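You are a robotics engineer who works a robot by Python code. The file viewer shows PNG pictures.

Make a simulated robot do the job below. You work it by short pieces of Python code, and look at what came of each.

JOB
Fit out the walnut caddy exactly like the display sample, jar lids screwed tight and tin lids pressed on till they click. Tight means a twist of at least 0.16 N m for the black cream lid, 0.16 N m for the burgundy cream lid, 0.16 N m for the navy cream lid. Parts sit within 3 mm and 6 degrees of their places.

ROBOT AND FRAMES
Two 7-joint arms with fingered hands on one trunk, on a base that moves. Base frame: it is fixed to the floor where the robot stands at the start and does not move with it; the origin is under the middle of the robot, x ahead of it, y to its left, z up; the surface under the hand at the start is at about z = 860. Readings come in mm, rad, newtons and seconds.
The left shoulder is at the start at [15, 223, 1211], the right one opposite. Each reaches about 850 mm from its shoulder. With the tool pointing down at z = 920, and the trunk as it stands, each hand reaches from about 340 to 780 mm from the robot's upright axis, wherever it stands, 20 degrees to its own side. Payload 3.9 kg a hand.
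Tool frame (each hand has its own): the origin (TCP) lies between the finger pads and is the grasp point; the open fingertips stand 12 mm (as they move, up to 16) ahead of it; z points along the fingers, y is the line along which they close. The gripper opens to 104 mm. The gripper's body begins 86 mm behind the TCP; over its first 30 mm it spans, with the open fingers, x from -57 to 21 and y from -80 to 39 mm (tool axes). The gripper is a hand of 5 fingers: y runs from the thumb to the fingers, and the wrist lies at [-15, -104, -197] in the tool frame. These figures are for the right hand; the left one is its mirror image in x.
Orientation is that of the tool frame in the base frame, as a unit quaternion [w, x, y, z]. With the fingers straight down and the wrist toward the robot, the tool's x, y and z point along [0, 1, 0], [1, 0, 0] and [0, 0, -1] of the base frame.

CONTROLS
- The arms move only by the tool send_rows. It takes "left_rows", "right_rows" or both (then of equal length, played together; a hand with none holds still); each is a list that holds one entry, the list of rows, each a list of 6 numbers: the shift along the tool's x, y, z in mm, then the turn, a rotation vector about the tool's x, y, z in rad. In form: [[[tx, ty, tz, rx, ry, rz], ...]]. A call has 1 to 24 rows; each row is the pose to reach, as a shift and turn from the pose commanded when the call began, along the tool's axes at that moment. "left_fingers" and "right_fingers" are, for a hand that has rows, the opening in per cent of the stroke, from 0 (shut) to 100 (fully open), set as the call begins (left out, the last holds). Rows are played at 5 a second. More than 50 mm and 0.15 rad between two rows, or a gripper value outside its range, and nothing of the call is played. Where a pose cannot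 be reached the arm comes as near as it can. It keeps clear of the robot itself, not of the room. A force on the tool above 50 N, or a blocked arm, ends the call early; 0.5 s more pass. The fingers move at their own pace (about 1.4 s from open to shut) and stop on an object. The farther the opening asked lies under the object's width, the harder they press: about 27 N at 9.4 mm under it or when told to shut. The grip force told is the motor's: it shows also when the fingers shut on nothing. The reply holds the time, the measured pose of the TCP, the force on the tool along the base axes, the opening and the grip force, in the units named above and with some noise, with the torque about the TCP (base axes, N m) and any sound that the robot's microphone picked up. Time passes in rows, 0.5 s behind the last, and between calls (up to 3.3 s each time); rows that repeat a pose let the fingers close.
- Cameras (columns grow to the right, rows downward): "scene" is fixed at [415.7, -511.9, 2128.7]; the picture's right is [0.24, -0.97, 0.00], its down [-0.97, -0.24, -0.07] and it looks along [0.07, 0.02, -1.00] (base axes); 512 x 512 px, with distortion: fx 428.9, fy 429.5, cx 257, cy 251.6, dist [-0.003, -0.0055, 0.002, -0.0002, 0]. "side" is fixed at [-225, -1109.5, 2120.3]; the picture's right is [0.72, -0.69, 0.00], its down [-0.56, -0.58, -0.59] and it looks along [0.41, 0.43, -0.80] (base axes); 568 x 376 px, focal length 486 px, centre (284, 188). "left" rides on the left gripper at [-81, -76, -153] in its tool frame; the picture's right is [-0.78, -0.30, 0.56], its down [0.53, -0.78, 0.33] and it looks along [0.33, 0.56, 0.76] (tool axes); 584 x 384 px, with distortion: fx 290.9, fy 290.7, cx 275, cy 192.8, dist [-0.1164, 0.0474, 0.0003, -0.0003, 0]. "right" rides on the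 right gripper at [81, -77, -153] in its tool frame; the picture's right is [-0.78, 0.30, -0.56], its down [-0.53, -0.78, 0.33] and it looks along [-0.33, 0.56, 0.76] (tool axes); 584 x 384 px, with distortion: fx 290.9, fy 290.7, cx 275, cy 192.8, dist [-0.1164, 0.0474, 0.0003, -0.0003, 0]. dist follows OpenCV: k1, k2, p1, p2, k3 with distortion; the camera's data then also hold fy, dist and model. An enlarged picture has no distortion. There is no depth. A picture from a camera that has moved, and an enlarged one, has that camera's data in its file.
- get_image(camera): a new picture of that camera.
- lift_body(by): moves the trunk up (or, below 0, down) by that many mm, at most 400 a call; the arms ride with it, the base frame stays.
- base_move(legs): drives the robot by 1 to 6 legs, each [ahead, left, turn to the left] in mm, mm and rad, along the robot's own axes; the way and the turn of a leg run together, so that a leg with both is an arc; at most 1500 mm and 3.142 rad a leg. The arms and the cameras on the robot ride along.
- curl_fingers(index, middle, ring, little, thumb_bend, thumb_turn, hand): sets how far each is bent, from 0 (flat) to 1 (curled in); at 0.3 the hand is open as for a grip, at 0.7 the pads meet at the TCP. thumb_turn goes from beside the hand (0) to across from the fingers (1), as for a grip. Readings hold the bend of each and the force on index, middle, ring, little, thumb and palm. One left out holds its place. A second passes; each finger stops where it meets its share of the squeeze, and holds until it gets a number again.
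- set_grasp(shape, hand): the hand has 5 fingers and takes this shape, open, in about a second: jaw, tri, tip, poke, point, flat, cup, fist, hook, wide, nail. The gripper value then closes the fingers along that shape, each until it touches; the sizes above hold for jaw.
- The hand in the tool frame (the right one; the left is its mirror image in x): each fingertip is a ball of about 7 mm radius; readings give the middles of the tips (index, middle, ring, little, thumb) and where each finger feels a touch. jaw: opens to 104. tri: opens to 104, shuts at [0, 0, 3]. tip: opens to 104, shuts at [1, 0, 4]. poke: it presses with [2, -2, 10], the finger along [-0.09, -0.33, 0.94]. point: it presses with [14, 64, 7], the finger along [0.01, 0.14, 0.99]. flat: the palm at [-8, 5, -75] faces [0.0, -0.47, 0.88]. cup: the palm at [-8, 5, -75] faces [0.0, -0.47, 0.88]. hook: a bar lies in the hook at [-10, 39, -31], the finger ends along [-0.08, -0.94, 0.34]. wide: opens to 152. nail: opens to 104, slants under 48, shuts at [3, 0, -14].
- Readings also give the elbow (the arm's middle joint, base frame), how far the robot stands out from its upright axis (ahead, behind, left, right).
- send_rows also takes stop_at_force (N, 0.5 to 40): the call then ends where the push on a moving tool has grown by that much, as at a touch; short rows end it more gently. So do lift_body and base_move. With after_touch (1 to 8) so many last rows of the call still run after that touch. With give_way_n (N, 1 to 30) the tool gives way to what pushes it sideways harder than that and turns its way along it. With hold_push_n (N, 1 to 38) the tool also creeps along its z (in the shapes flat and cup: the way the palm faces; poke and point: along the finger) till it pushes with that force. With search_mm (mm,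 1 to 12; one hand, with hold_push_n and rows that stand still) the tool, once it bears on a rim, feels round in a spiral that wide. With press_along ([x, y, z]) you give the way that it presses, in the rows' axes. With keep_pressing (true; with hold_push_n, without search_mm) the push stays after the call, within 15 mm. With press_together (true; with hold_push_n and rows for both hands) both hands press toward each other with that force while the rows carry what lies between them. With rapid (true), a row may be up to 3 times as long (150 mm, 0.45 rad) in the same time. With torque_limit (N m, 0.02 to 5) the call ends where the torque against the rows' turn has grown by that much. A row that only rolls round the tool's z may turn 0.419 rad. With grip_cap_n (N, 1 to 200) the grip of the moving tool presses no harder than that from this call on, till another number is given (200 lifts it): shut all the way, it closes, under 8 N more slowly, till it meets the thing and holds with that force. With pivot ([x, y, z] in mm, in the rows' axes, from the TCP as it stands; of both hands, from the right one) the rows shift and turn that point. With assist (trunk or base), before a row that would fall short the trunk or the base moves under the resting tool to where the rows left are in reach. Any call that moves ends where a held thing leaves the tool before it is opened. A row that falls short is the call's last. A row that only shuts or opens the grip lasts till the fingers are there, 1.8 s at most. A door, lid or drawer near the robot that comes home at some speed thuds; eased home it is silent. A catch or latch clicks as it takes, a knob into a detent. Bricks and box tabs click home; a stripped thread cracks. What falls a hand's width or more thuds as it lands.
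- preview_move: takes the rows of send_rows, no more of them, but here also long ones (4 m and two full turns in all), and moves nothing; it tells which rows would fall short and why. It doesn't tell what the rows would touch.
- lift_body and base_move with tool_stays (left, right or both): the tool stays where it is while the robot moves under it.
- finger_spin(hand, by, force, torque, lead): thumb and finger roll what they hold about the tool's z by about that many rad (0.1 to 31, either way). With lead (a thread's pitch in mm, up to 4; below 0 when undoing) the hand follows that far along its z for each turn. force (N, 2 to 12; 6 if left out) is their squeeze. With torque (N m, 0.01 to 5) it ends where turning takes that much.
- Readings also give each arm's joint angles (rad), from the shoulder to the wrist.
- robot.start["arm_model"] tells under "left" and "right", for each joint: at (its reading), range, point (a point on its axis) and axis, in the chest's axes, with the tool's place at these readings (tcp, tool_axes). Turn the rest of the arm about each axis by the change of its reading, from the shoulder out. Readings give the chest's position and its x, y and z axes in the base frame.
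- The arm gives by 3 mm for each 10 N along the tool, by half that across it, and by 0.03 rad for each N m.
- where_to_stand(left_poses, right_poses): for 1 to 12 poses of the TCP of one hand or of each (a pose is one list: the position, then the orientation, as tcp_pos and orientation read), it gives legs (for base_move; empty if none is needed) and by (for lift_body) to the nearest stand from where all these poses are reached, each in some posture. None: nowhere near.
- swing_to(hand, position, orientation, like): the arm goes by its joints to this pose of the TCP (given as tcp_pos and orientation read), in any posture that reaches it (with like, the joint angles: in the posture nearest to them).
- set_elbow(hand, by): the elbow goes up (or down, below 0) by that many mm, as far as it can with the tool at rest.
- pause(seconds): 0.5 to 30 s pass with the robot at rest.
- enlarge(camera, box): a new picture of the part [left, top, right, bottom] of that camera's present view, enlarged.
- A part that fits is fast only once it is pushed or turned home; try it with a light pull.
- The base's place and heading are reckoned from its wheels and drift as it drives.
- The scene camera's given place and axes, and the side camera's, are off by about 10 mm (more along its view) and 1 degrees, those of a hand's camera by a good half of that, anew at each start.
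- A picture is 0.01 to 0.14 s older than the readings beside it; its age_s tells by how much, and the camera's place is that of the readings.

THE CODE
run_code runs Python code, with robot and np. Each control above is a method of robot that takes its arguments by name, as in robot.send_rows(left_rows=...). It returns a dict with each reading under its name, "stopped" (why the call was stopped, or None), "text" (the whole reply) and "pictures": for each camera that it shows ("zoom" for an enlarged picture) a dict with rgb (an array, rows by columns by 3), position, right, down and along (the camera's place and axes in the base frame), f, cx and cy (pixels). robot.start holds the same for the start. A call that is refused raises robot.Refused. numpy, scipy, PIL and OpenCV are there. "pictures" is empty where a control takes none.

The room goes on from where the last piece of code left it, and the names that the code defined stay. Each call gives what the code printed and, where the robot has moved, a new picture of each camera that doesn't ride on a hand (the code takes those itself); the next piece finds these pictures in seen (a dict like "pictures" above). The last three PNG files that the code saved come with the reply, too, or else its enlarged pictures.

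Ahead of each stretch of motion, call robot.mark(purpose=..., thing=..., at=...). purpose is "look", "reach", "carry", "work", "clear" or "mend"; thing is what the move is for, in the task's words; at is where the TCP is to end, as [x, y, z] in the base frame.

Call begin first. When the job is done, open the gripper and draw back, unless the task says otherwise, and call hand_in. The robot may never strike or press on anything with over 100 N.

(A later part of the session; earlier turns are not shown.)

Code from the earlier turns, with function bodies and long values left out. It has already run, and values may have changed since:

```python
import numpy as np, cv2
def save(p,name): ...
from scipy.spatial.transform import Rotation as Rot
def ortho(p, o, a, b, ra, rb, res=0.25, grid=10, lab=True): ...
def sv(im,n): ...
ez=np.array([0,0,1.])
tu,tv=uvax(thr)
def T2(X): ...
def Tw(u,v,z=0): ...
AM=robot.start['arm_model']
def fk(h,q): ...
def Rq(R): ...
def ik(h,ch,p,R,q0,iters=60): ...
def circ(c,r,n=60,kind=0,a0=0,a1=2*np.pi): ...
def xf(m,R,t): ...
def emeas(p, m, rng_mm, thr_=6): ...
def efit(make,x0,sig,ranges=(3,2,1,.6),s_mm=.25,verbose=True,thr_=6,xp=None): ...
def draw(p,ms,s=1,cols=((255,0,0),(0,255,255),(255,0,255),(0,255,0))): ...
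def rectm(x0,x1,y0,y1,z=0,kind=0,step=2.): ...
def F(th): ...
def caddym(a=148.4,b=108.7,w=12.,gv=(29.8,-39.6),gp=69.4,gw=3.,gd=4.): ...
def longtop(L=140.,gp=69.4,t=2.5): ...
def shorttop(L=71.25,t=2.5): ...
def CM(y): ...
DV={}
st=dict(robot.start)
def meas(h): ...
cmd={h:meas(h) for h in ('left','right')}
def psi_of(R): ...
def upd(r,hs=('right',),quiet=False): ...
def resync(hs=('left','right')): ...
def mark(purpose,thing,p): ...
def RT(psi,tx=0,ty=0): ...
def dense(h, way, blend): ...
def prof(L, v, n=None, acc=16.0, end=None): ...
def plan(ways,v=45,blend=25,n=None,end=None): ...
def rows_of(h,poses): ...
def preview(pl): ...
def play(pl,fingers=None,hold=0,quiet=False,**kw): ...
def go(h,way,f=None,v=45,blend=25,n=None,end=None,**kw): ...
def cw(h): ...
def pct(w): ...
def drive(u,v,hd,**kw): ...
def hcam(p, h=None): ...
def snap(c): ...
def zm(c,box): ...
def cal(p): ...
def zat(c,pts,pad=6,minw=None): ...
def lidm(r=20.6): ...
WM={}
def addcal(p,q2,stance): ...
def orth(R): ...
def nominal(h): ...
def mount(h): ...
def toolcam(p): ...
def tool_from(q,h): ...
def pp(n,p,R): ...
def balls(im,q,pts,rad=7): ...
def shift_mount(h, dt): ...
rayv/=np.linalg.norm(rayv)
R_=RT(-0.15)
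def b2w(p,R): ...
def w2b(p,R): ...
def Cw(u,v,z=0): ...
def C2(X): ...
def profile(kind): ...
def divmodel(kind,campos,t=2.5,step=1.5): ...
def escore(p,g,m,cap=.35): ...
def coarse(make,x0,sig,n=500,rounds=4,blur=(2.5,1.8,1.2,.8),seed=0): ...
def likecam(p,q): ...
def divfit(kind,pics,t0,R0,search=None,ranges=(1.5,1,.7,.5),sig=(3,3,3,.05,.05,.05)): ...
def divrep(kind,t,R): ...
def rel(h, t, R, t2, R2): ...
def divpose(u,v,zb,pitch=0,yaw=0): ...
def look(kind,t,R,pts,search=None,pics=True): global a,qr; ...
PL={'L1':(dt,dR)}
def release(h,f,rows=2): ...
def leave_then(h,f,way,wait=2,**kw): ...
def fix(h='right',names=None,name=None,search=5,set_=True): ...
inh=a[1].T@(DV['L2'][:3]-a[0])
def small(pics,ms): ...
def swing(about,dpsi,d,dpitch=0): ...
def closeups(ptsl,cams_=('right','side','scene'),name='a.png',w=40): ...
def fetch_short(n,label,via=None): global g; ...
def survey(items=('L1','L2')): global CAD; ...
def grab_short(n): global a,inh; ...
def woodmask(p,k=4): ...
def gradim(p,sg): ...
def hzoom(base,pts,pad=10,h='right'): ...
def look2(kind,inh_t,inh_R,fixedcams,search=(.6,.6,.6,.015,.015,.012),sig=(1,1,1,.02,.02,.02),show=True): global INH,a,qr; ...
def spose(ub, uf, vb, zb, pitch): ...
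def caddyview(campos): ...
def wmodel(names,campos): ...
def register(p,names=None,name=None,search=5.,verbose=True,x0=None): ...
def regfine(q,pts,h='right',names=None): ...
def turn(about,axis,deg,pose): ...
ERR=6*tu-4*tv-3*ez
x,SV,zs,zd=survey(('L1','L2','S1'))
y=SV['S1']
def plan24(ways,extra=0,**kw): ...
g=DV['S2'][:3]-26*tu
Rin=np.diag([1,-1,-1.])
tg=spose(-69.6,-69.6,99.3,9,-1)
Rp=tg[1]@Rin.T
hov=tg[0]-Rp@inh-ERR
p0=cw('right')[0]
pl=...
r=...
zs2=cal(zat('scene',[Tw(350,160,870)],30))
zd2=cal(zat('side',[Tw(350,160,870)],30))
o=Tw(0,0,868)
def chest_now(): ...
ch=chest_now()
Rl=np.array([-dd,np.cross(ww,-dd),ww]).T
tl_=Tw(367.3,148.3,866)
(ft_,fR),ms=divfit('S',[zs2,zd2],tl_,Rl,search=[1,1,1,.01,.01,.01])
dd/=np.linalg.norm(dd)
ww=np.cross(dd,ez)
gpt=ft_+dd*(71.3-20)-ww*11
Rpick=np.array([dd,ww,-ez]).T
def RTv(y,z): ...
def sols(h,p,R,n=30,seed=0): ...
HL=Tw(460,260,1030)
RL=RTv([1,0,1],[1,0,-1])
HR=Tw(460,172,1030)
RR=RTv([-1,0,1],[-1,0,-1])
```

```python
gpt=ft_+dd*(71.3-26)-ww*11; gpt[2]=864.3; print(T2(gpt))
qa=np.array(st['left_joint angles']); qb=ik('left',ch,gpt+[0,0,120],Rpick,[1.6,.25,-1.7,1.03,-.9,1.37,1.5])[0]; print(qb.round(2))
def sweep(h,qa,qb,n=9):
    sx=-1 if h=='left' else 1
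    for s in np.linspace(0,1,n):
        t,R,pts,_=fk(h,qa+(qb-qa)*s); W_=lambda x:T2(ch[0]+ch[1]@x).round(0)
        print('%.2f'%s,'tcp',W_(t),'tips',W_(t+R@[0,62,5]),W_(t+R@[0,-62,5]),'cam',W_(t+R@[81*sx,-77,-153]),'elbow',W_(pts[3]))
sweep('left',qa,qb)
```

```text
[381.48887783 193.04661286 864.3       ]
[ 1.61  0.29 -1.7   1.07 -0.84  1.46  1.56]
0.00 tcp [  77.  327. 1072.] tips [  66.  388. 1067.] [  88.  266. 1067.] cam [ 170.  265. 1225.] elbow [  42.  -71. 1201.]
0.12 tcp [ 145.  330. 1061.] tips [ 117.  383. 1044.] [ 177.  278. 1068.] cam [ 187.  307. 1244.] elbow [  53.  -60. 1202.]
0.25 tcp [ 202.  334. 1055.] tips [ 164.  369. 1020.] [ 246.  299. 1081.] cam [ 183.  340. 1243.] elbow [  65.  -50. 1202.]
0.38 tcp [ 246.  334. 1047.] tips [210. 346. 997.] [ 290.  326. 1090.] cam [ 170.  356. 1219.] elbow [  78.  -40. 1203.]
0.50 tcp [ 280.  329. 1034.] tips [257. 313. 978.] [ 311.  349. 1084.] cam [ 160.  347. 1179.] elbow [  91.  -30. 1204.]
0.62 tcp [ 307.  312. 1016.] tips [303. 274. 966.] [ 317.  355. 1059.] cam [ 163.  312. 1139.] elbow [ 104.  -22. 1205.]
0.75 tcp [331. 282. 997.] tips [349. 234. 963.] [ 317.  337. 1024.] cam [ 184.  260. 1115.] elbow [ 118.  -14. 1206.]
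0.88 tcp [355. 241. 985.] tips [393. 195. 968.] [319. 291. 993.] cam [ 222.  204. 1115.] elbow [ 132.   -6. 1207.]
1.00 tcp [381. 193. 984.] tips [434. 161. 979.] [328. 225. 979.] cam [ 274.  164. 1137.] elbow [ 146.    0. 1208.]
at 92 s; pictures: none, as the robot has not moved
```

```python
mark('mend','dropped short divider',gpt+[0,0,-6])
shift_mount('left',-6*rayv*[-1,1,1])
upd(robot.set_grasp(shape='nail',hand='left'),('left',))
OFFR=-2*tu+5.5*tv
p,R=w2b(gpt+[0,0,110]-OFFR,Rpick)
upd(robot.swing_to(hand='left',position=[float(v) for v in p],orientation=Rq(R),like=[float(v) for v in qb]),('left',)); cmd['left']=(p,R)
print(st['left_joint angles'])
go('left',[(gpt+[0,0,22]-OFFR,Rpick)],f=pct(33),v=35,hold=1)
print(st['left_fingertips'],st['left_bend'])
WM['flat']=xf(divmodel('S',fR.T@(gpt+[0,0,200]-80*dd-77*ww-ft_)),fR,ft_)
al=fix('left',name='a.png',set_=False)
tl=al[0]+np.array(st['left_fingertips'])@al[1].T
zs=cal(zat('scene',[gpt],10)); zd=cal(zat('side',[gpt+[0,0,20]],10))
sv(np.hstack([balls(zs['rgb'].copy(),zs,tl[[0,4]]),cv2.copyMakeBorder(balls(zd['rgb'].copy(),zd,tl[[0,4]]),0,136,0,0,0)]),'b.png')
```

```text
t=93.1 stopped: None 
  left T [  79.   328.  1071.8] psi 10.02 tilt [-0.07  0.09] F [0.0, 1.3, -0.3] Tq [0.0, 0.01, -0.02] w 99.0 grip 0.0 [0.1, 0.1, 0.0, 0.0, 0.0, 0.1]
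t=98.5 stopped: None 
  left T [384.8 187.5 976.1] psi -121.37 tilt [0.05 0.1 ] F [0.0, -0.4, -0.8] Tq [-0.06, -0.01, 0.0] w 99.0 grip 0.1 [0.0, 0.0, 0.0, 0.1, 0.0, 0.1]
[1.593, 0.318, -1.681, 1.126, -0.873, 1.443, 1.58]
t=101.1 stopped: None ["left joints allow a turn about the tool's z of: [4.887, -1.047]"]
  left T [383.3 186.1 885.6] psi -121.48 tilt [ 0.1  -0.05] F [0.0, -0.6, -0.7] Tq [-0.03, 0.01, 0.02] w 32.4 grip 0.1 [0.0, 0.0, 0.0, 0.0, 0.0, 0.1]
[[-2.2, 24.2, -13.8], [8.2, -4.4, -46.3], [24.8, -6.4, -55.0], [36.3, -8.3, -61.6], [-2.2, -25.5, -15.2]] [0.69, 0.93, 0.95, 0.96, 0.5, 1.0]
  fit [(1085, 2458, 0.37)] sd [0.1279 0.1193 0.1497 0.0005 0.0003 0.0005]
  cam shift T [ 0.27  4.34 -4.65] rot deg T [-0.01 -0.06 -0.03]
actual T [384.11 189.9  881.81] psi -121.52 tilt(u,v) [-0.01  0.12]
cmd    T [383.49 187.55 886.3 ] psi -121.26 tilt(u,v) [0. 0.]
at 101 s; pictures: scene, side, a.png, b.png
```

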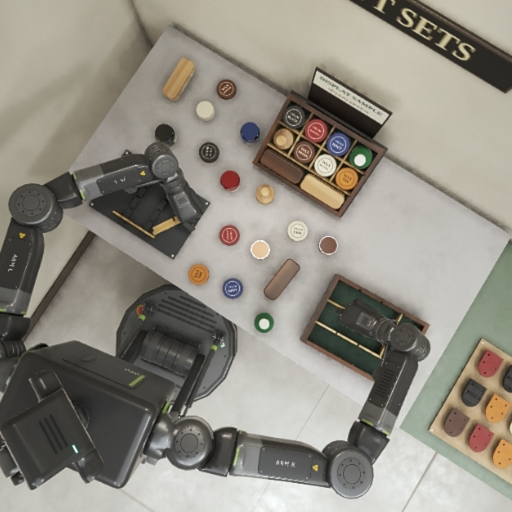

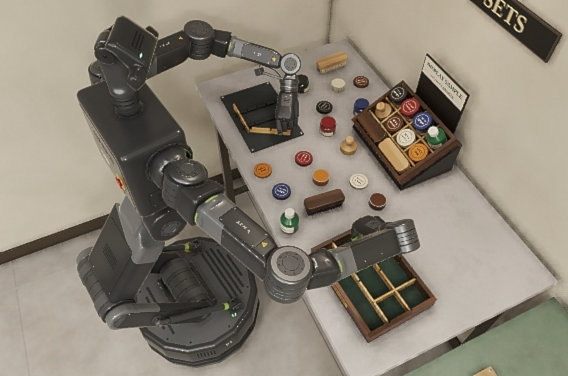

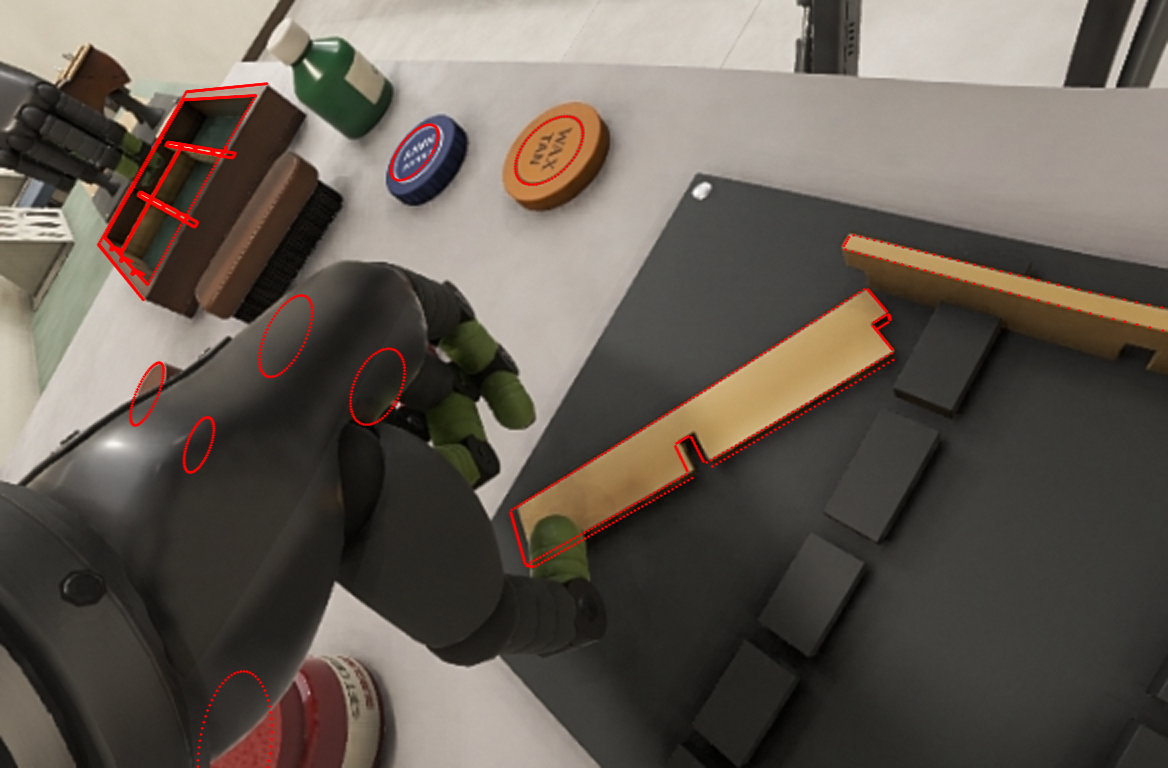

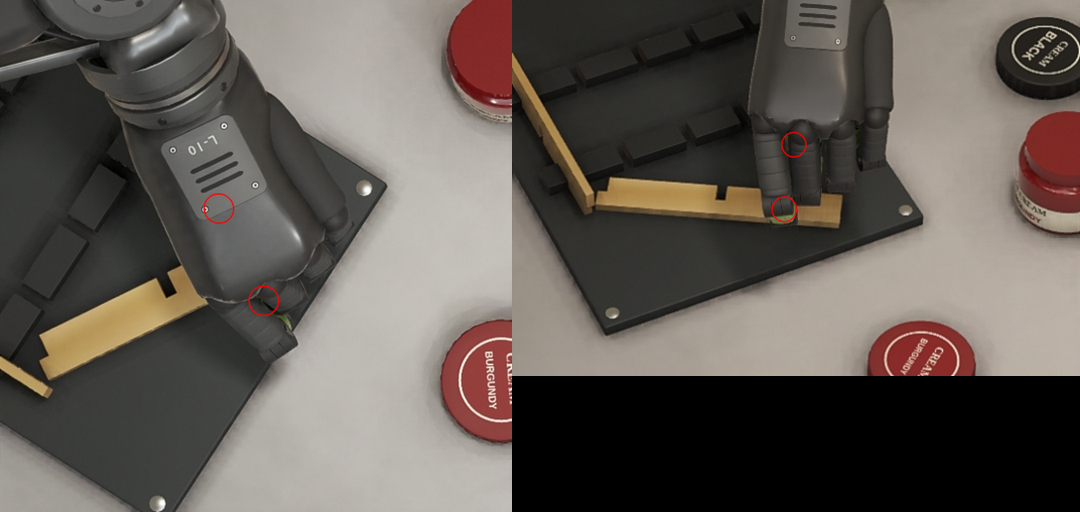

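```python
shift_mount('left',4.5*rayv*[-1,1,1])
al=fix('left')
mark('mend','dropped short divider',gpt+[0,0,-6])
tgt=gpt+0.6*ww+2.2*dd
r=go('left',[(tgt+[0,0,6],Rpick),(tgt+[0,0,-16],Rpick)],n=10,blend=3,stop_at_force=3)
print(st['left_fingertips'],st.get('left_touch'))
al=fix('left',name='a.png')
print('divider rel. tool',al[1].T@(ft_-11*ww-al[0]))
```

```text
fit [(1090, 2453, 0.37)] sd [0.1262 0.1166 0.1482 0.0005 0.0003 0.0005]
  cam shift T [-2.29  3.63 -0.97] rot deg T [-0.   -0.06 -0.03]
actual T [381.54 189.21 885.48] psi -121.52 tilt(u,v) [-0.01  0.13]
cmd    T [383.49 187.55 886.3 ] psi -121.26 tilt(u,v) [0. 0.]
t=103.5 stopped: stopped in row 9 (left hand): the force on the tool changed by as much as was asked; the commanded pose now lies on the row's line, as far along as the tool got ["left joints allow a turn about the tool's z of: [4.887, -1.047]", "stopped in row 9 (left hand): the force on the tool changed by as much as was asked; the commanded pose now lies on the row's line, as far along as the tool got"]
  left T [386.3 193.4 856.9] psi -120.96 tilt [-0.1   0.05] F [0.5, -0.7, 0.8] Tq [0.01, 0.03, 0.0] w 32.8 grip 0.1 [1.4, 0.0, 0.0, 0.1, 0.1, 0.1]
[[-2.2, 23.1, -13.9], [8.2, -4.4, -46.3], [24.8, -6.4, -55.0], [36.3, -8.3, -61.6], [-2.2, -25.5, -15.2]] [[-5.9, 19.6, -6.9], None, None, None, None]
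  fit [(1043, 2439, 0.42)] sd [0.1244 0.095  0.1425 0.0004 0.0003 0.0004]
  cam shift T [-1.21  3.78 -0.21] rot deg T [-0.1   0.04 -0.04]
actual T [383.52 195.66 855.21] psi -120.99 tilt(u,v) [-0.04 -0.18]
cmd    T [386.32 193.37 856.9 ] psi -120.96 tilt(u,v) [-0.01 -0.11]
divider rel. tool [-48.62604901  -0.60248748 -11.64430783]
at 103 s; pictures: scene, side, a.png
```

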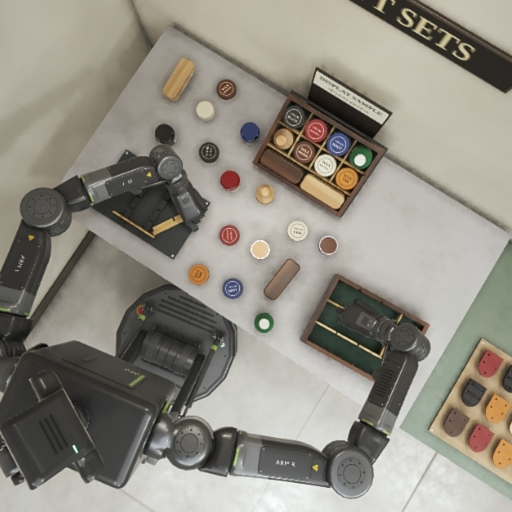

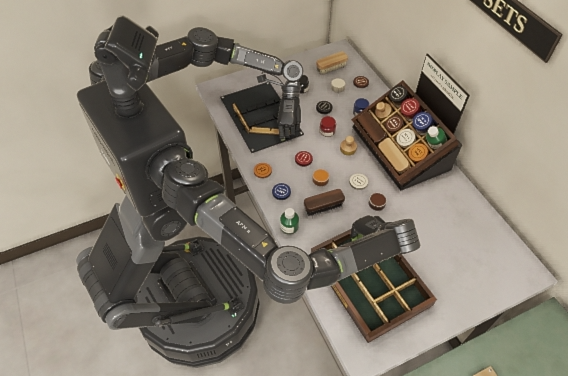

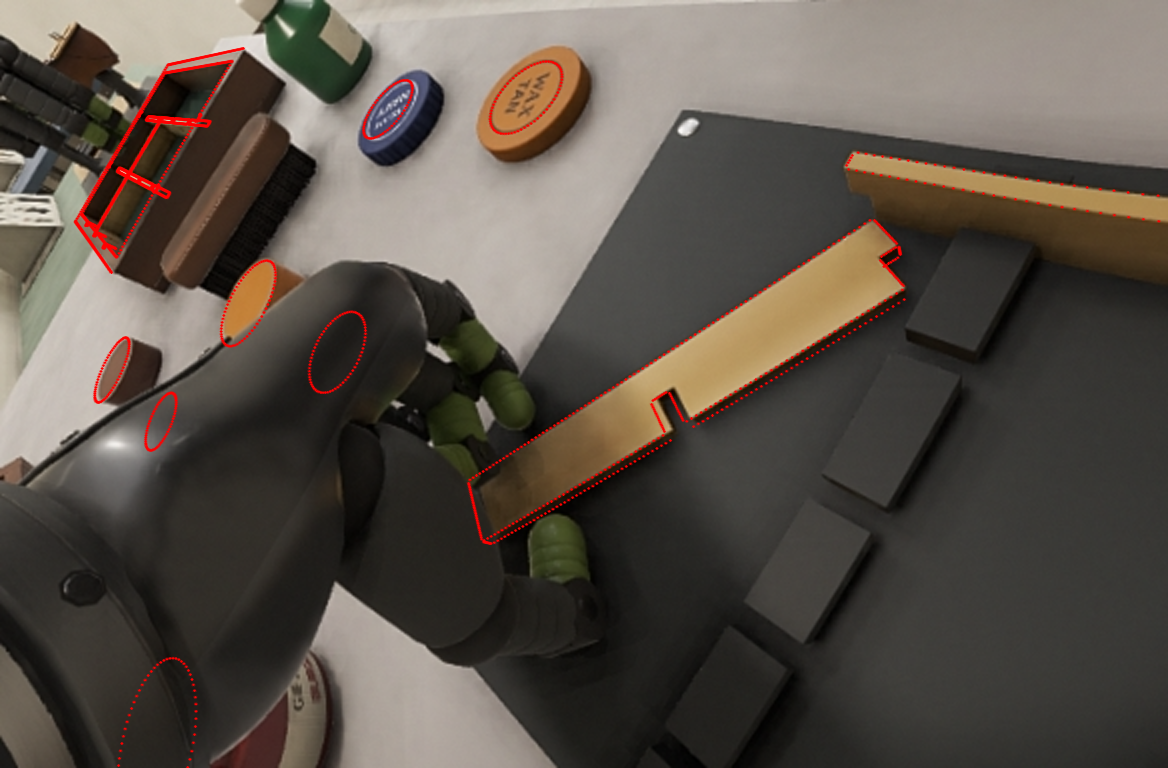

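```python
r=upd(robot.send_rows(left_rows=[[[0,0,0,0,0,0]]*7],left_fingers=0,grip_cap_n=5,hold_push_n=3),('left',))
print(st['left_fingertips'],st.get('left_touch'))
zt=zm('left',[200,150,380,320]); sv(zt['rgb'],'a.png')
```

```text
t=106.2 stopped: None ["left joints allow a turn about the tool's z of: [4.887, -1.047]"]
  left T [385.9 193.  856.9] psi -120.86 tilt [0. 0.] F [1.0, 0.0, 3.4] Tq [-0.03, 0.05, -0.02] w 17.1 grip 5.3 [7.9, 0.0, 0.1, 0.0, 8.0, 0.0]
[[-3.0, 14.9, -13.7], [9.0, -3.2, -57.5], [25.3, -6.0, -63.9], [36.5, -5.9, -68.3], [-2.5, -16.8, -14.9]] [[-0.5, 10.4, -9.5], None, None, None, [-0.5, -12.1, -8.8]]
at 106 s; pictures: scene, side, a.png
```

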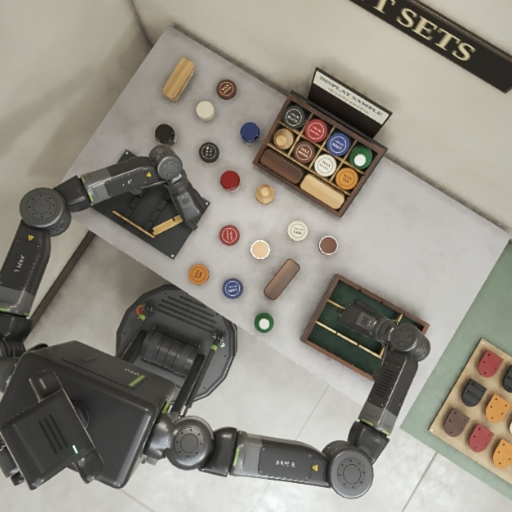

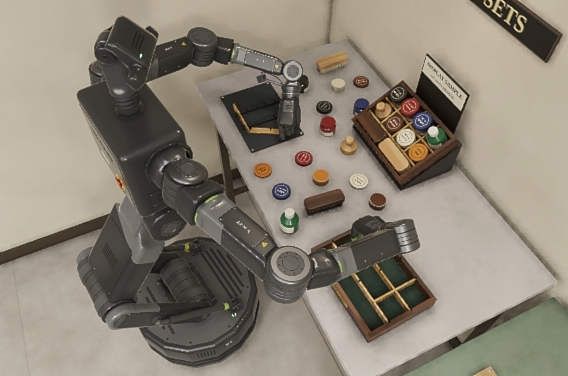

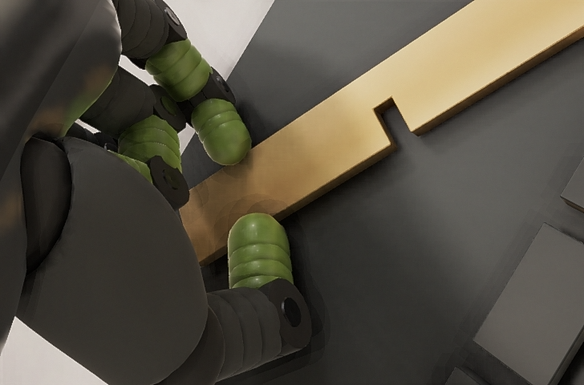

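```python
cmd['left']=w2b(al[0]+[0,0,0.3],al[1]); p0,R0=cw('left')
play({'left':[w2b(p0+[0,0,z],R0) for z in (4,11,19,27,35,40)]})
print(st['left_fingertips'],st.get('left_touch'))
del WM['flat']
pl_=snap('left'); ql=register(pl_); al=tool_from(ql,'left'); pp('actual',*al)
sv(pl_['rgb'],'a.png'); save(zat('side',[p0+[0,0,40]-45*dd],25),'b.png')
```

```text
t=107.8 stopped: None ["left joints allow a turn about the tool's z of: [4.887, -1.047]"]
  left T [384.4 191.6 894.3] psi -120.96 tilt [0. 0.] F [0.0, -0.5, 0.2] Tq [0.0, 0.03, 0.01] w 16.6 grip 5.2 [5.7, 0.1, 0.1, 0.0, 5.8, 0.0]
[[-3.0, 15.5, -12.6], [9.0, -3.2, -57.5], [25.3, -6.0, -63.9], [36.5, -5.9, -68.3], [-2.5, -16.8, -14.9]] [[1.3, 9.5, -7.5], None, None, None, [1.5, -12.0, -8.4]]
  fit [(687, 2048, 0.58)] sd [0.1844 0.2451 0.3143 0.0005 0.0004 0.0005]
  cam shift T [-4.17  1.32  0.08] rot deg T [-0.09  0.01 -0.01]
actual T [381.89 192.91 893.36] psi -120.83 tilt(u,v) [-0.06 -0.19]
at 108 s; pictures: scene, side, a.png, b.png
```

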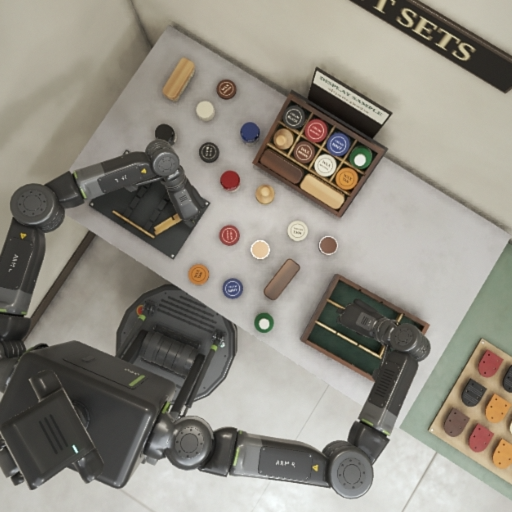

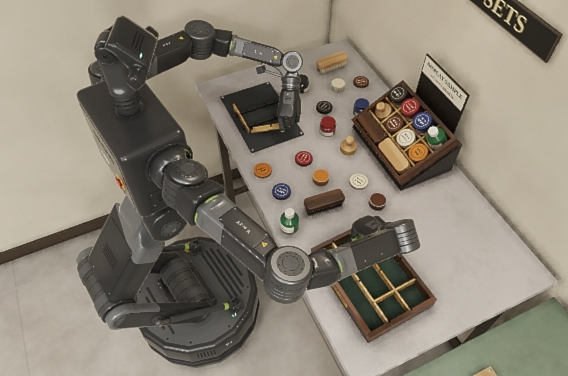

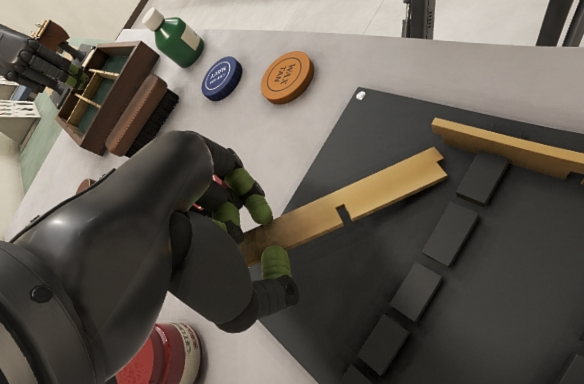

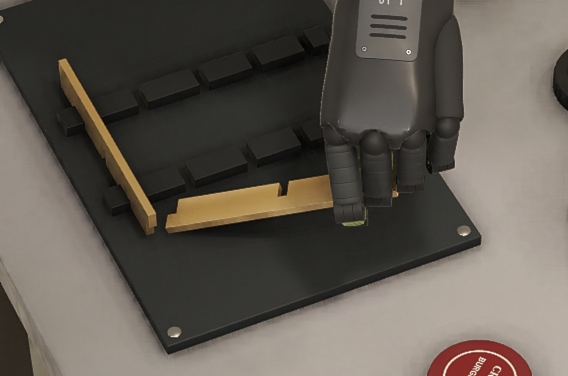

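```python
def pivoted(phi,al):
    # divider in the left pinch, its lap end turned down by phi about the pinch line
    R0_=np.array([[-1,0,0],[0,0,1],[0,1,0.]]).T   # columns: divider x,y,z in the tool frame
    R0_=np.array([[-1,0,0],np.cross([0,1,0],[-1,0,0]),[0,1,0]]).T
    Q=Rot.from_rotvec([0,np.radians(phi),0]).as_matrix(); piv=np.array([0.5,-1,-9.]); t=piv+Q@np.array([-48.5,11,0]); return al[0]+al[1]@t,al[1]@Q@R0_
best=None
zd=woodmask(cal(zat('side',[p0+[0,0,40]-45*dd],25))); zs=woodmask(cal(zat('scene',[p0+[0,0,40]-45*dd],15))); qm=woodmask(ql,2)
t,R=pivoted(17,al); print(T2(t+R@[71,0,-11]))
(t2,R2),ms=divfit('S',[zs,zd,qm],t,R,search=[1,1.5,1,.03,.02,.05],sig=(3,3,3,.08,.08,.08))
print('lap end',T2(t2+R2@[71,0,-11]),'in tool',(al[1].T@(t2+R2@[0,0,-11]-al[0])).round(1),(al[1].T@R2).round(3))
sv(np.hstack([draw(zs,[ms[0][1]])[68:444],draw(zd,[ms[1][1]]),draw(qm,[ms[2][1]])[:376]]),'a.png')
zt=zm('left',[200,170,320,300]); sv(zt['rgb'],'b.png')
```

```text
[322.69518975  95.63962646 867.81151403]
  fit [(158, 456, 0.4), (284, 456, 0.18), (198, 410, 0.08)] sd [0.0762 0.0752 0.0466 0.0052 0.0012 0.0015]
lap end [326.42398262  97.00133274 867.82394631] in tool [-43.1   0.6   4.1] [[-0.952  0.307  0.021]
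 [ 0.013 -0.028  1.   ]
 [ 0.307  0.951  0.022]]
at 108 s; pictures: a.png, b.png
```

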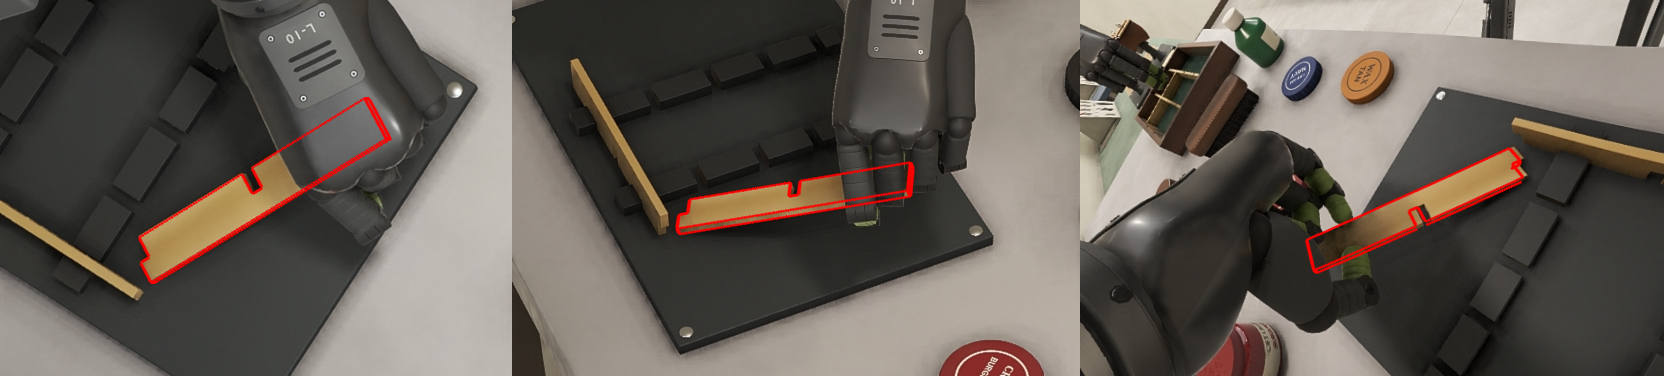

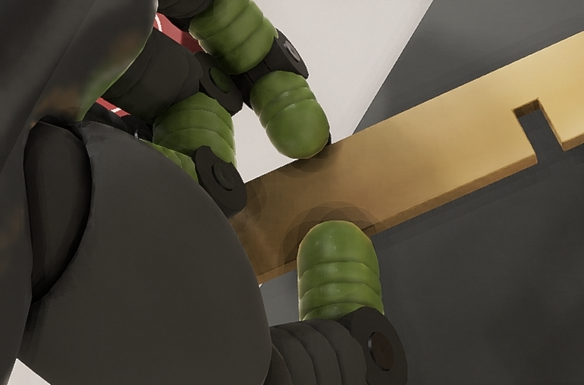

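```python
cmd['left']=w2b(*al); p0,R0=cw('left')
ws=[(p0+[0,0,z]-dd*s,R0) for z,s in [(5,1),(12,2),(20,4),(28,7),(36,11),(44,16),(52,22),(60,29),(68,36),(76,42),(84,46),(92,48),(97,48)]]
play({'left':[w2b(*w) for w in ws]},hold=2)
print(st['left_fingertips'],st.get('left_touch'))
pl_=snap('left'); sv(np.hstack([pl_['rgb'][:376],zat('side',[ws[-1][0]-[0,0,40]],30)['rgb']]),'a.png')
```

```text
t=110.9 stopped: None ["left joints allow a turn about the tool's z of: [5.061, -1.047]"]
  left T [359.1 151.3 992.3] psi -120.96 tilt [0. 0.] F [0.3, -0.8, -0.2] Tq [-0.03, 0.01, -0.01] w 15.9 grip 5.8 [5.3, 0.1, 0.0, 0.0, 5.2, 0.0]
[[-3.0, 15.5, -12.6], [9.0, -3.2, -57.5], [25.4, -4.5, -63.9], [36.5, -5.9, -68.3], [-1.7, -17.8, -14.5]] [[0.9, 10.1, -8.6], None, None, None, [2.2, -12.1, -7.3]]
at 111 s; pictures: scene, side, a.png
```

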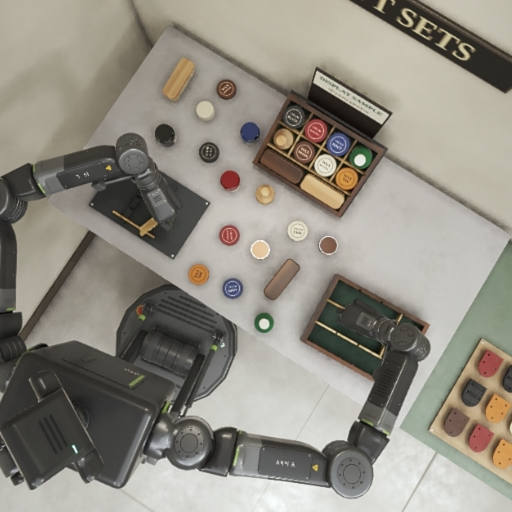

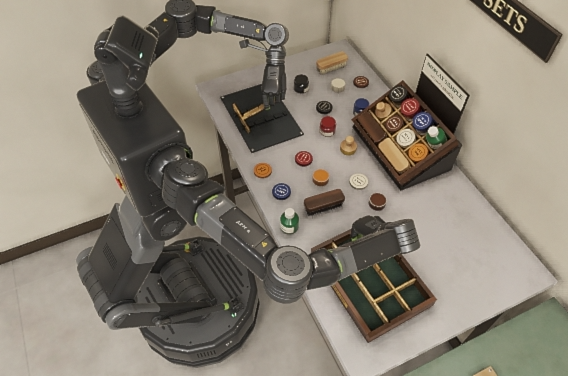

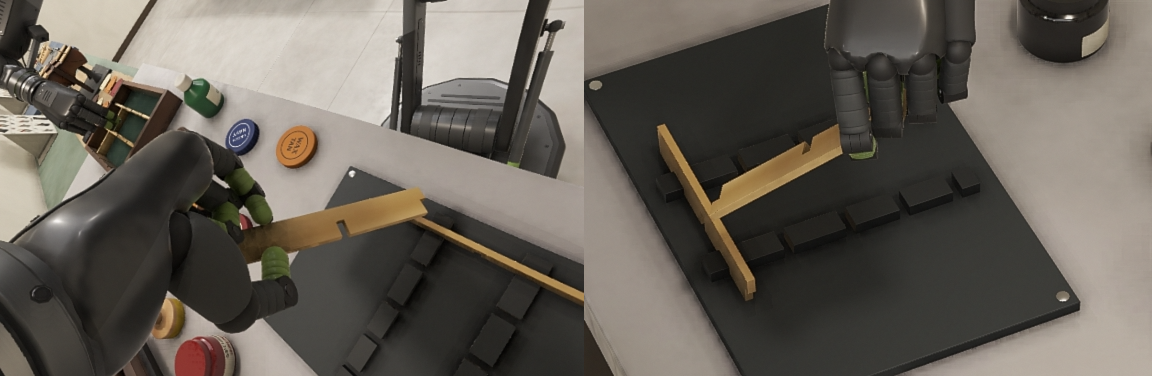

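```python
def lookL(phi=None,pose=None,cams_=('scene','side'),search=(1,1.5,1,.04,.03,.12),extra=None):
    global al,ql
    pl_=snap('left'); ql=register(pl_,verbose=False); al=tool_from(ql,'left'); pp('left actual',*al); pp('left meas',*b2w(*meas('left')))
    t,R=pivoted(phi,al) if pose is None else (al[0]+al[1]@pose[0],al[1]@pose[1])
    ends=[t+R@[s*71,0,-11] for s in (-1,1)]
    pics=[woodmask(hzoom(ql,ends,25,'left'),4)]+[woodmask(cal(zat(c,ends,12))) for c in cams_]+(extra or [])
    (t2,R2),ms=divfit('S',pics,t,R,search=list(search),sig=(3,3,3,.08,.08,.12))
    print('lap end',T2(t2+R2@[71,0,-11]).round(1),'centre in tool',(al[1].T@(t2+R2@[0,0,-11]-al[0])).round(1),'axes in tool',(al[1].T@R2).T.round(3).tolist())
    ims=[draw(p,[m]) for p,m in ms]; sv(np.hstack([cv2.copyMakeBorder(i,0,max(x.shape[0] for x in ims)-i.shape[0],0,0,0) for i in ims]),'a.png')
    return t2,R2
t2,R2=lookL(30)
INL=(al[1].T@(t2-al[0]),al[1].T@R2)
```

```text
left actual T [355.58 155.08 991.62] psi -121.09 tilt(u,v) [-0.05 -0.08]
left meas T [359.11 151.26 992.3 ] psi -120.96 tilt(u,v) [0. 0.]
  fit [(229, 410, 0.06), (118, 456, 0.34), (99, 456, 0.36)] sd [0.1433 0.1353 0.0658 0.0072 0.0015 0.0028]
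lap end [308.4  75.  923.3] centre in tool [-38.9  -0.1  22.3] axes in tool [[-0.76, 0.015, 0.65], [0.65, 0.043, 0.759], [-0.017, 0.999, -0.042]]
at 111 s; pictures: a.png
```

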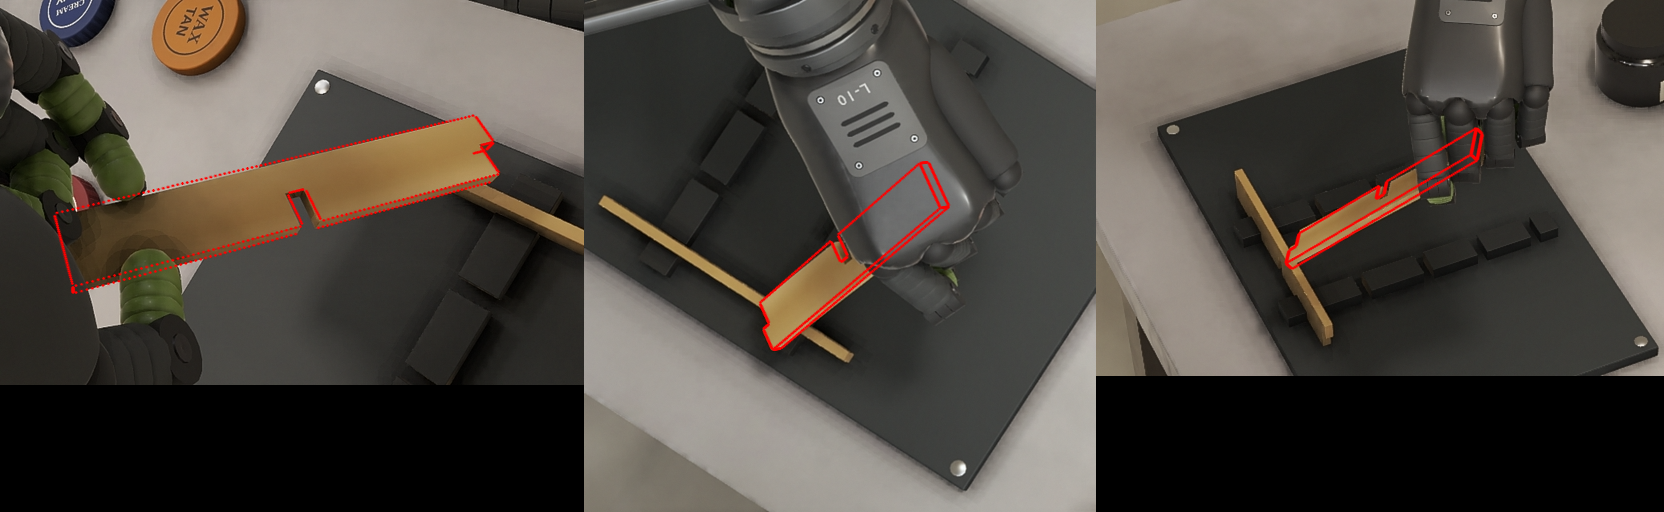

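```python
cmd['left']=w2b(*al); ch=chest_now()
def gripS(t,R,along=28.,depth=10.):
    # right tool pose for a short divider (top centre t, axes R): lap toward the tool's -x
    Rt=R@np.diag([-1,1,-1.]); return t+R@[along,0,-(depth-4)],Rt
def trackposes(h,poses,q):
    mm=9; prev=None
    for p,R in poses:
        q,err,mar,el=ik(h,ch,p,R,q,12); mm=min(mm,mar)
    q,err,mar,el=ik(h,ch,p,R,q); return q,err,mm,T2(el)
def lerp(a,b,n):
    dv=Rot.from_matrix(a[1].T@b[1]).as_rotvec(); return [(a[0]+(b[0]-a[0])*s,a[1]@Rot.from_rotvec(dv*s).as_matrix()) for s in np.linspace(0,1,n+1)[1:]]
for yaw in (-121,-105,-90):
  for pit in (30,45):
    RL=RT(yaw)@Rot.from_rotvec([np.radians(-pit),0,0]).as_matrix(); HL=Tw(470,235,1040)
    t,R=HL+RL@INL[0],RL@INL[1]; gr=gripS(t,R)
    l=trackposes('left',lerp(cw('left'),(HL,RL),6),np.array(st['left_joint angles'])); r_=trackposes('right',lerp(cw('right'),gr,12),np.array(st['right_joint angles']))
    print(yaw,pit,'zR',(np.array([tu,tv,ez])@gr[1][:,2]).round(2),'yR',(np.array([tu,tv,ez])@gr[1][:,1]).round(2),'| L',l[0].round(2),'%.1f %.2f'%l[1:3],'| R',r_[0].round(2),'%.1f %.2f'%r_[1:3],r_[3].round(0))
```

```text
-121 30 zR [-0.71  0.45 -0.54] yR [ 0.69  0.34 -0.64] | L [ 1.51  0.   -1.48  0.47 -0.52  1.77  1.44] 30.5 0.16 | R [ 0.83  0.36 -0.89  2.21  0.44 -1.96  2.9 ] 0.0 0.00 [775.  27. 997.]
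-121 45 zR [-0.57  0.36 -0.74] yR [ 0.82  0.27 -0.51] | L [ 1.41 -0.03 -1.4   0.36 -0.39  1.88  1.43] 44.4 0.11 | R [ 1.17  0.38 -1.11  2.08  0.83 -2.01  3.  ] 38.7 0.00 [ 770.   79. 1084.]
-105 30 zR [-0.81  0.23 -0.54] yR [ 0.57  0.52 -0.64] | L [ 1.48  0.16 -1.46  0.76 -0.55  1.43  1.61] 0.0 0.56 | R [ 1.    0.66 -1.02  2.23  0.77 -1.59  2.8 ] 0.0 0.04 [ 862.   36. 1062.]
-105 45 zR [-0.65  0.19 -0.74] yR [ 0.72  0.48 -0.51] | L [ 1.37  0.13 -1.37  0.61 -0.4   1.53  1.5 ] 0.0 0.48 | R [ 1.43  0.62 -1.38  2.14  1.05 -1.66  2.9 ] 0.0 0.10 [ 842.   78. 1162.]
-90 30 zR [-0.84  0.02 -0.54] yR [ 0.42  0.65 -0.64] | L [ 1.45  0.36 -1.46  1.14 -0.62  1.03  1.83] 0.0 0.62 | R [ 1.39  0.9  -1.44  2.17  1.06 -1.12  2.6 ] 0.0 0.34 [ 920.   32. 1160.]
-90 45 zR [-0.68  0.02 -0.74] yR [ 0.57  0.65 -0.51] | L [ 1.3   0.38 -1.34  1.09 -0.44  1.06  1.63] 0.0 0.61 | R [ 1.5   0.77 -1.44  2.13  1.13 -1.43  2.57] 0.0 0.33 [ 884.   59. 1181.]
at 111 s; pictures: none, as the robot has not moved
```

```python
RL=RT(-82)@Rot.from_rotvec([np.radians(-45),0,0]).as_matrix(); HL=Tw(470,225,1035)
t,R=HL+RL@INL[0],RL@INL[1]; gr=gripS(t,R); pre=(gr[0]-gr[1][:,2]*45,gr[1]); print(T2(gr[0]),T2(pre[0]))
cmd['right']=w2b(Tw(923.5,176.25,934.06),cw('right')[1]); p0,R0=cw('right')
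mid=lerp((p0,R0),pre,4)
pl=plan24({'left':[(HL,RL)],'right':[(p0+[0,0,45]-30*tu,mid[0][1]),(Tw(720,200,1040),mid[2][1]),(pre[0]-gr[1][:,2]*40,pre[1]),pre]},blend=25,v=36)
r=preview(pl)
if 'every row is in reach' in r['text']:
    mark('mend','dropped short divider',gr[0])
    play(pl,{'right':30}); print(st['left_joint angles'],st['right_joint angles'],st.get('left_touch'))
    t2,R2=lookL(pose=INL,search=(1,1.5,1,.04,.03,.06))
    pr=snap('right'); qr=register(pr,name='b.png'); a=tool_from(qr,'right'); pp('right actual',*a); pp('right meas',*b2w(*meas('right'))); pp('right cmd',*cw('right'))
```

```text
[ 510.34037044  169.81984509 1010.31087011] [ 540.59112166  173.31899915 1043.44164088]
preview 21 rows: every row is in reach
left fingertips at the last pose, as now bent (base frame): [[580.0, -364.0, 1060.0], [600.0, -324.0, 1078.0], [617.0, -320.0, 1082.0], [629.0, -318.0, 1084.0], [586.0, -342.0, 1038.0]]
right fingertips at the last pose, as now bent (base frame): [[526.0, -408.0, 1050.0], [508.0, -413.0, 1043.0], [482.0, -458.0, 1090.0], [470.0, -464.0, 1089.0], [515.0, -409.0, 1050.0]]
t=115.5 stopped: None ["left joints allow a turn about the tool's z of: [6.283, -1.92]", "right joints allow a turn about the tool's z of: [1.92, -1.222]"]
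  left T [ 474.6  222.4 1035.6] psi -81.95 tilt [ -7.73 -39.69] F [0.4, 0.0, -0.2] Tq [0.0, 0.03, 0.0] w 16.0 grip 5.1 [5.1, 0.0, 0.0, 0.0, 5.4, 0.1]
  right T [ 538.7  170.5 1046.4] psi -32.31 tilt [ 8.11 38.32] F [0.9, -0.8, -0.6] Tq [0.0, 0.01, 0.0] w 32.0 grip 0.1 [0.0, 0.0, 0.1, 0.1, 0.1, 0.0]
[1.255, 0.499, -1.337, 1.363, -0.503, 0.789, 1.717] [1.566, 0.918, -1.408, 2.154, 1.295, -1.363, 2.307] [[1.4, 9.8, -8.5], None, None, None, [0.4, -12.2, -7.6]]
left actual T [ 472.38  221.58 1034.34] psi -81.94 tilt(u,v) [40.21  5.47]
left meas T [ 474.58  222.38 1035.6 ] psi -81.95 tilt(u,v) [40.05  5.57]
  fit [(185, 420, 0.07), (19, 456, 0.24), (25, 453, 0.4)] sd [0.1299 0.1299 0.0834 0.0118 0.0019 0.0021]
lap end [540.7 143.3 984.7] centre in tool [-38.4  -0.5  23.8] axes in tool [[-0.681, 0.075, 0.729], [0.733, 0.067, 0.677], [0.002, 0.995, -0.1]]
  fit [(746, 1320, 0.17)] sd [1.282e-01 1.762e-01 6.450e-02 4.000e-04 2.000e-04 1.000e-04]
  cam shift T [-0.11  2.49  1.71] rot deg T [ 0.08 -0.28 -0.15]
right actual T [ 537.29  174.23 1046.56] psi -32.47 tilt(u,v) [-38.74  -4.6 ]
right meas T [ 538.69  170.48 1046.4 ] psi -32.31 tilt(u,v) [-38.88  -4.76]
right cmd T [ 540.59  173.32 1043.44] psi -33.09 tilt(u,v) [-38.52  -4.46]
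at 116 s; pictures: scene, side, a.png, b.png
```

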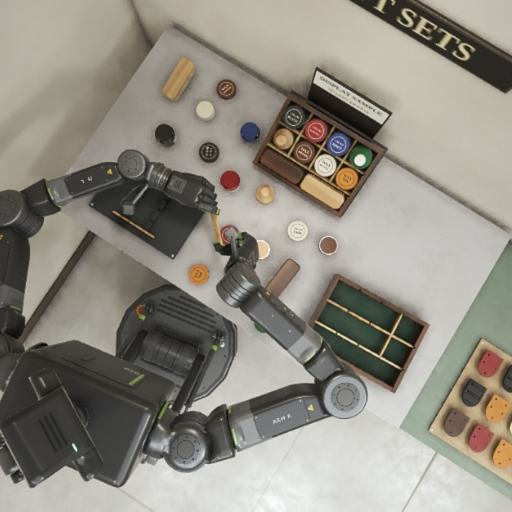

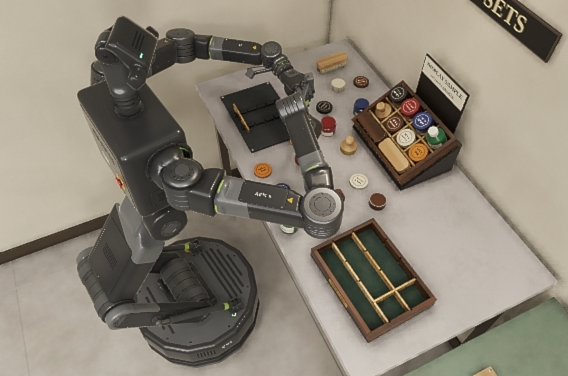

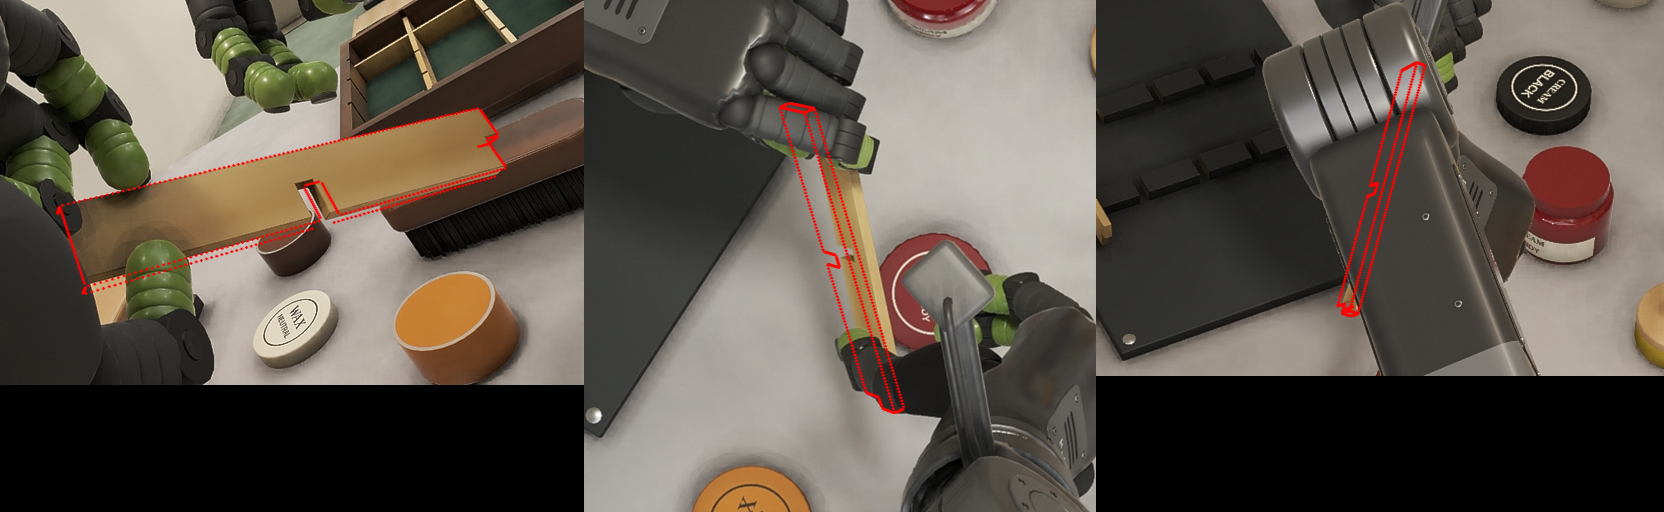

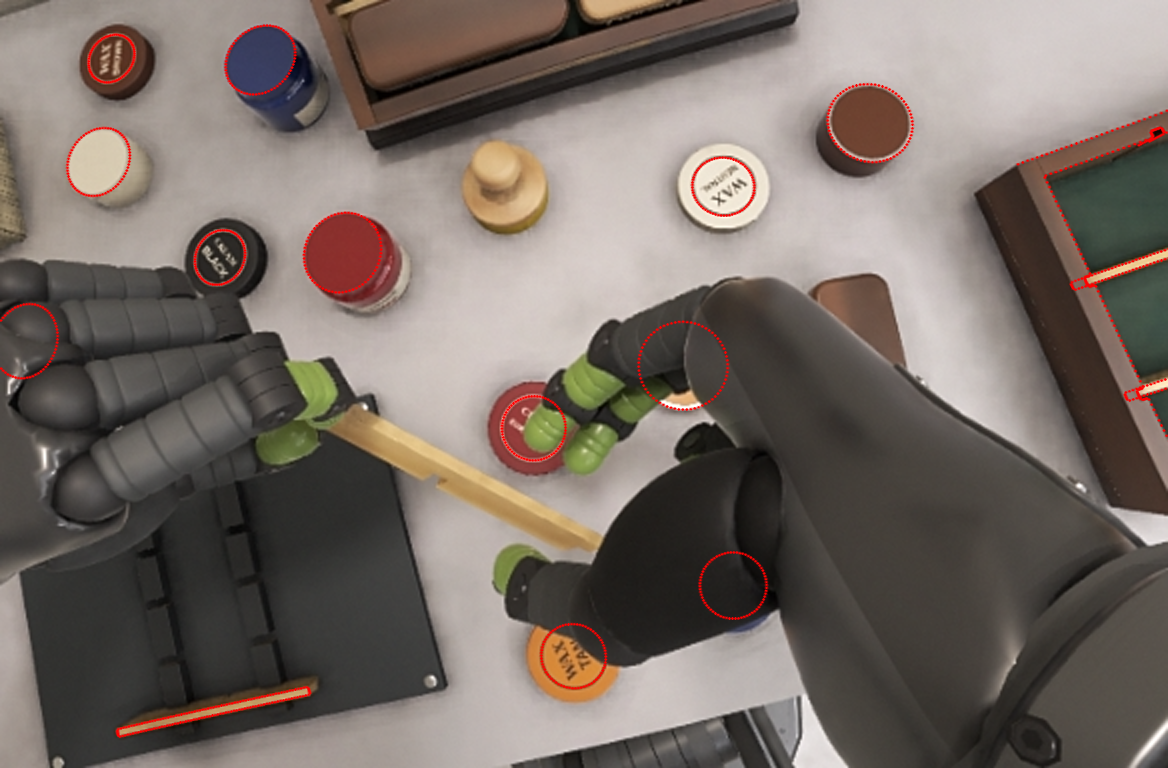

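```python
t,R=al[0]+al[1]@INL[0],al[1]@INL[1]; ends=[t+R@[s*71,0,-11] for s in (-1,1)]
pics=[woodmask(hzoom(ql,ends,25,'left'),4),woodmask(hzoom(qr,ends,15,'right'),4),woodmask(cal(zat('scene',ends,12)))]
# triangulate the notch first
bestf=None
for seed,dphi in enumerate((-5,0,5)):
    Q=Rot.from_rotvec(al[1][:,1]*np.radians(dphi)).as_matrix(); piv=al[0]+al[1]@[1,-1,-8]
    (t_,R_2),ms_=divfit('S',pics,piv+Q@(t-piv),Q@R,search=[1.5,1.5,1.5,.05,.04,.03],sig=(3,3,3,.08,.08,.12),ranges=(2,1.5,1,.7))
    s_=sum(escore(p,gradim(p,1.5),m) for p,m in ms_); print(dphi,s_,T2(t_).round(1))
    if bestf is None or s_>bestf[0]: bestf=(s_,t_,R_2,ms_)
_,t2,R2,ms=bestf
ims=[draw(p,[m]) for p,m in ms]; sv(np.hstack([cv2.copyMakeBorder(i,0,max(x.shape[0] for x in ims)-i.shape[0],0,0,0) for i in ims]),'a.png')
print('centre in left tool',(al[1].T@(t2+R2@[0,0,-11]-al[0])).round(1),(al[1].T@R2).T.round(3).tolist())
gr=gripS(t2,R2); print('grip in right tool',a[1].T@(gr[0]-a[0]),np.degrees(Rot.from_matrix(a[1].T@gr[1]).as_rotvec()))
```

```text
fit [(158, 410, 0.08), (26, 411, 0.31), (21, 456, 0.32)] sd [0.2279 0.1148 0.0978 0.0132 0.0021 0.0033]
-5 68.39353762858235 [ 499.1  183.8 1025.8]
  fit [(263, 420, 0.09), (91, 411, 0.03), (8, 456, 0.59)] sd [0.1392 0.0672 0.0701 0.0079 0.0013 0.0017]
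0 118.02828543308632 [ 501.7  189.5 1026. ]
  fit [(238, 455, 0.1), (295, 411, 0.1), (197, 456, 0.17)] sd [0.0827 0.0486 0.0435 0.0036 0.0011 0.001 ]
5 193.2569599399039 [ 505.4  192.4 1025.6]
centre in left tool [-33.6   3.   26.9] [[-0.729, 0.036, 0.683], [0.684, 0.007, 0.73], [0.021, 0.999, -0.03]]
grip in right tool [-6.95398411  9.92846936 40.83274376] [ 1.6142219  -1.36273523 -1.99621009]
at 116 s; pictures: a.png
```

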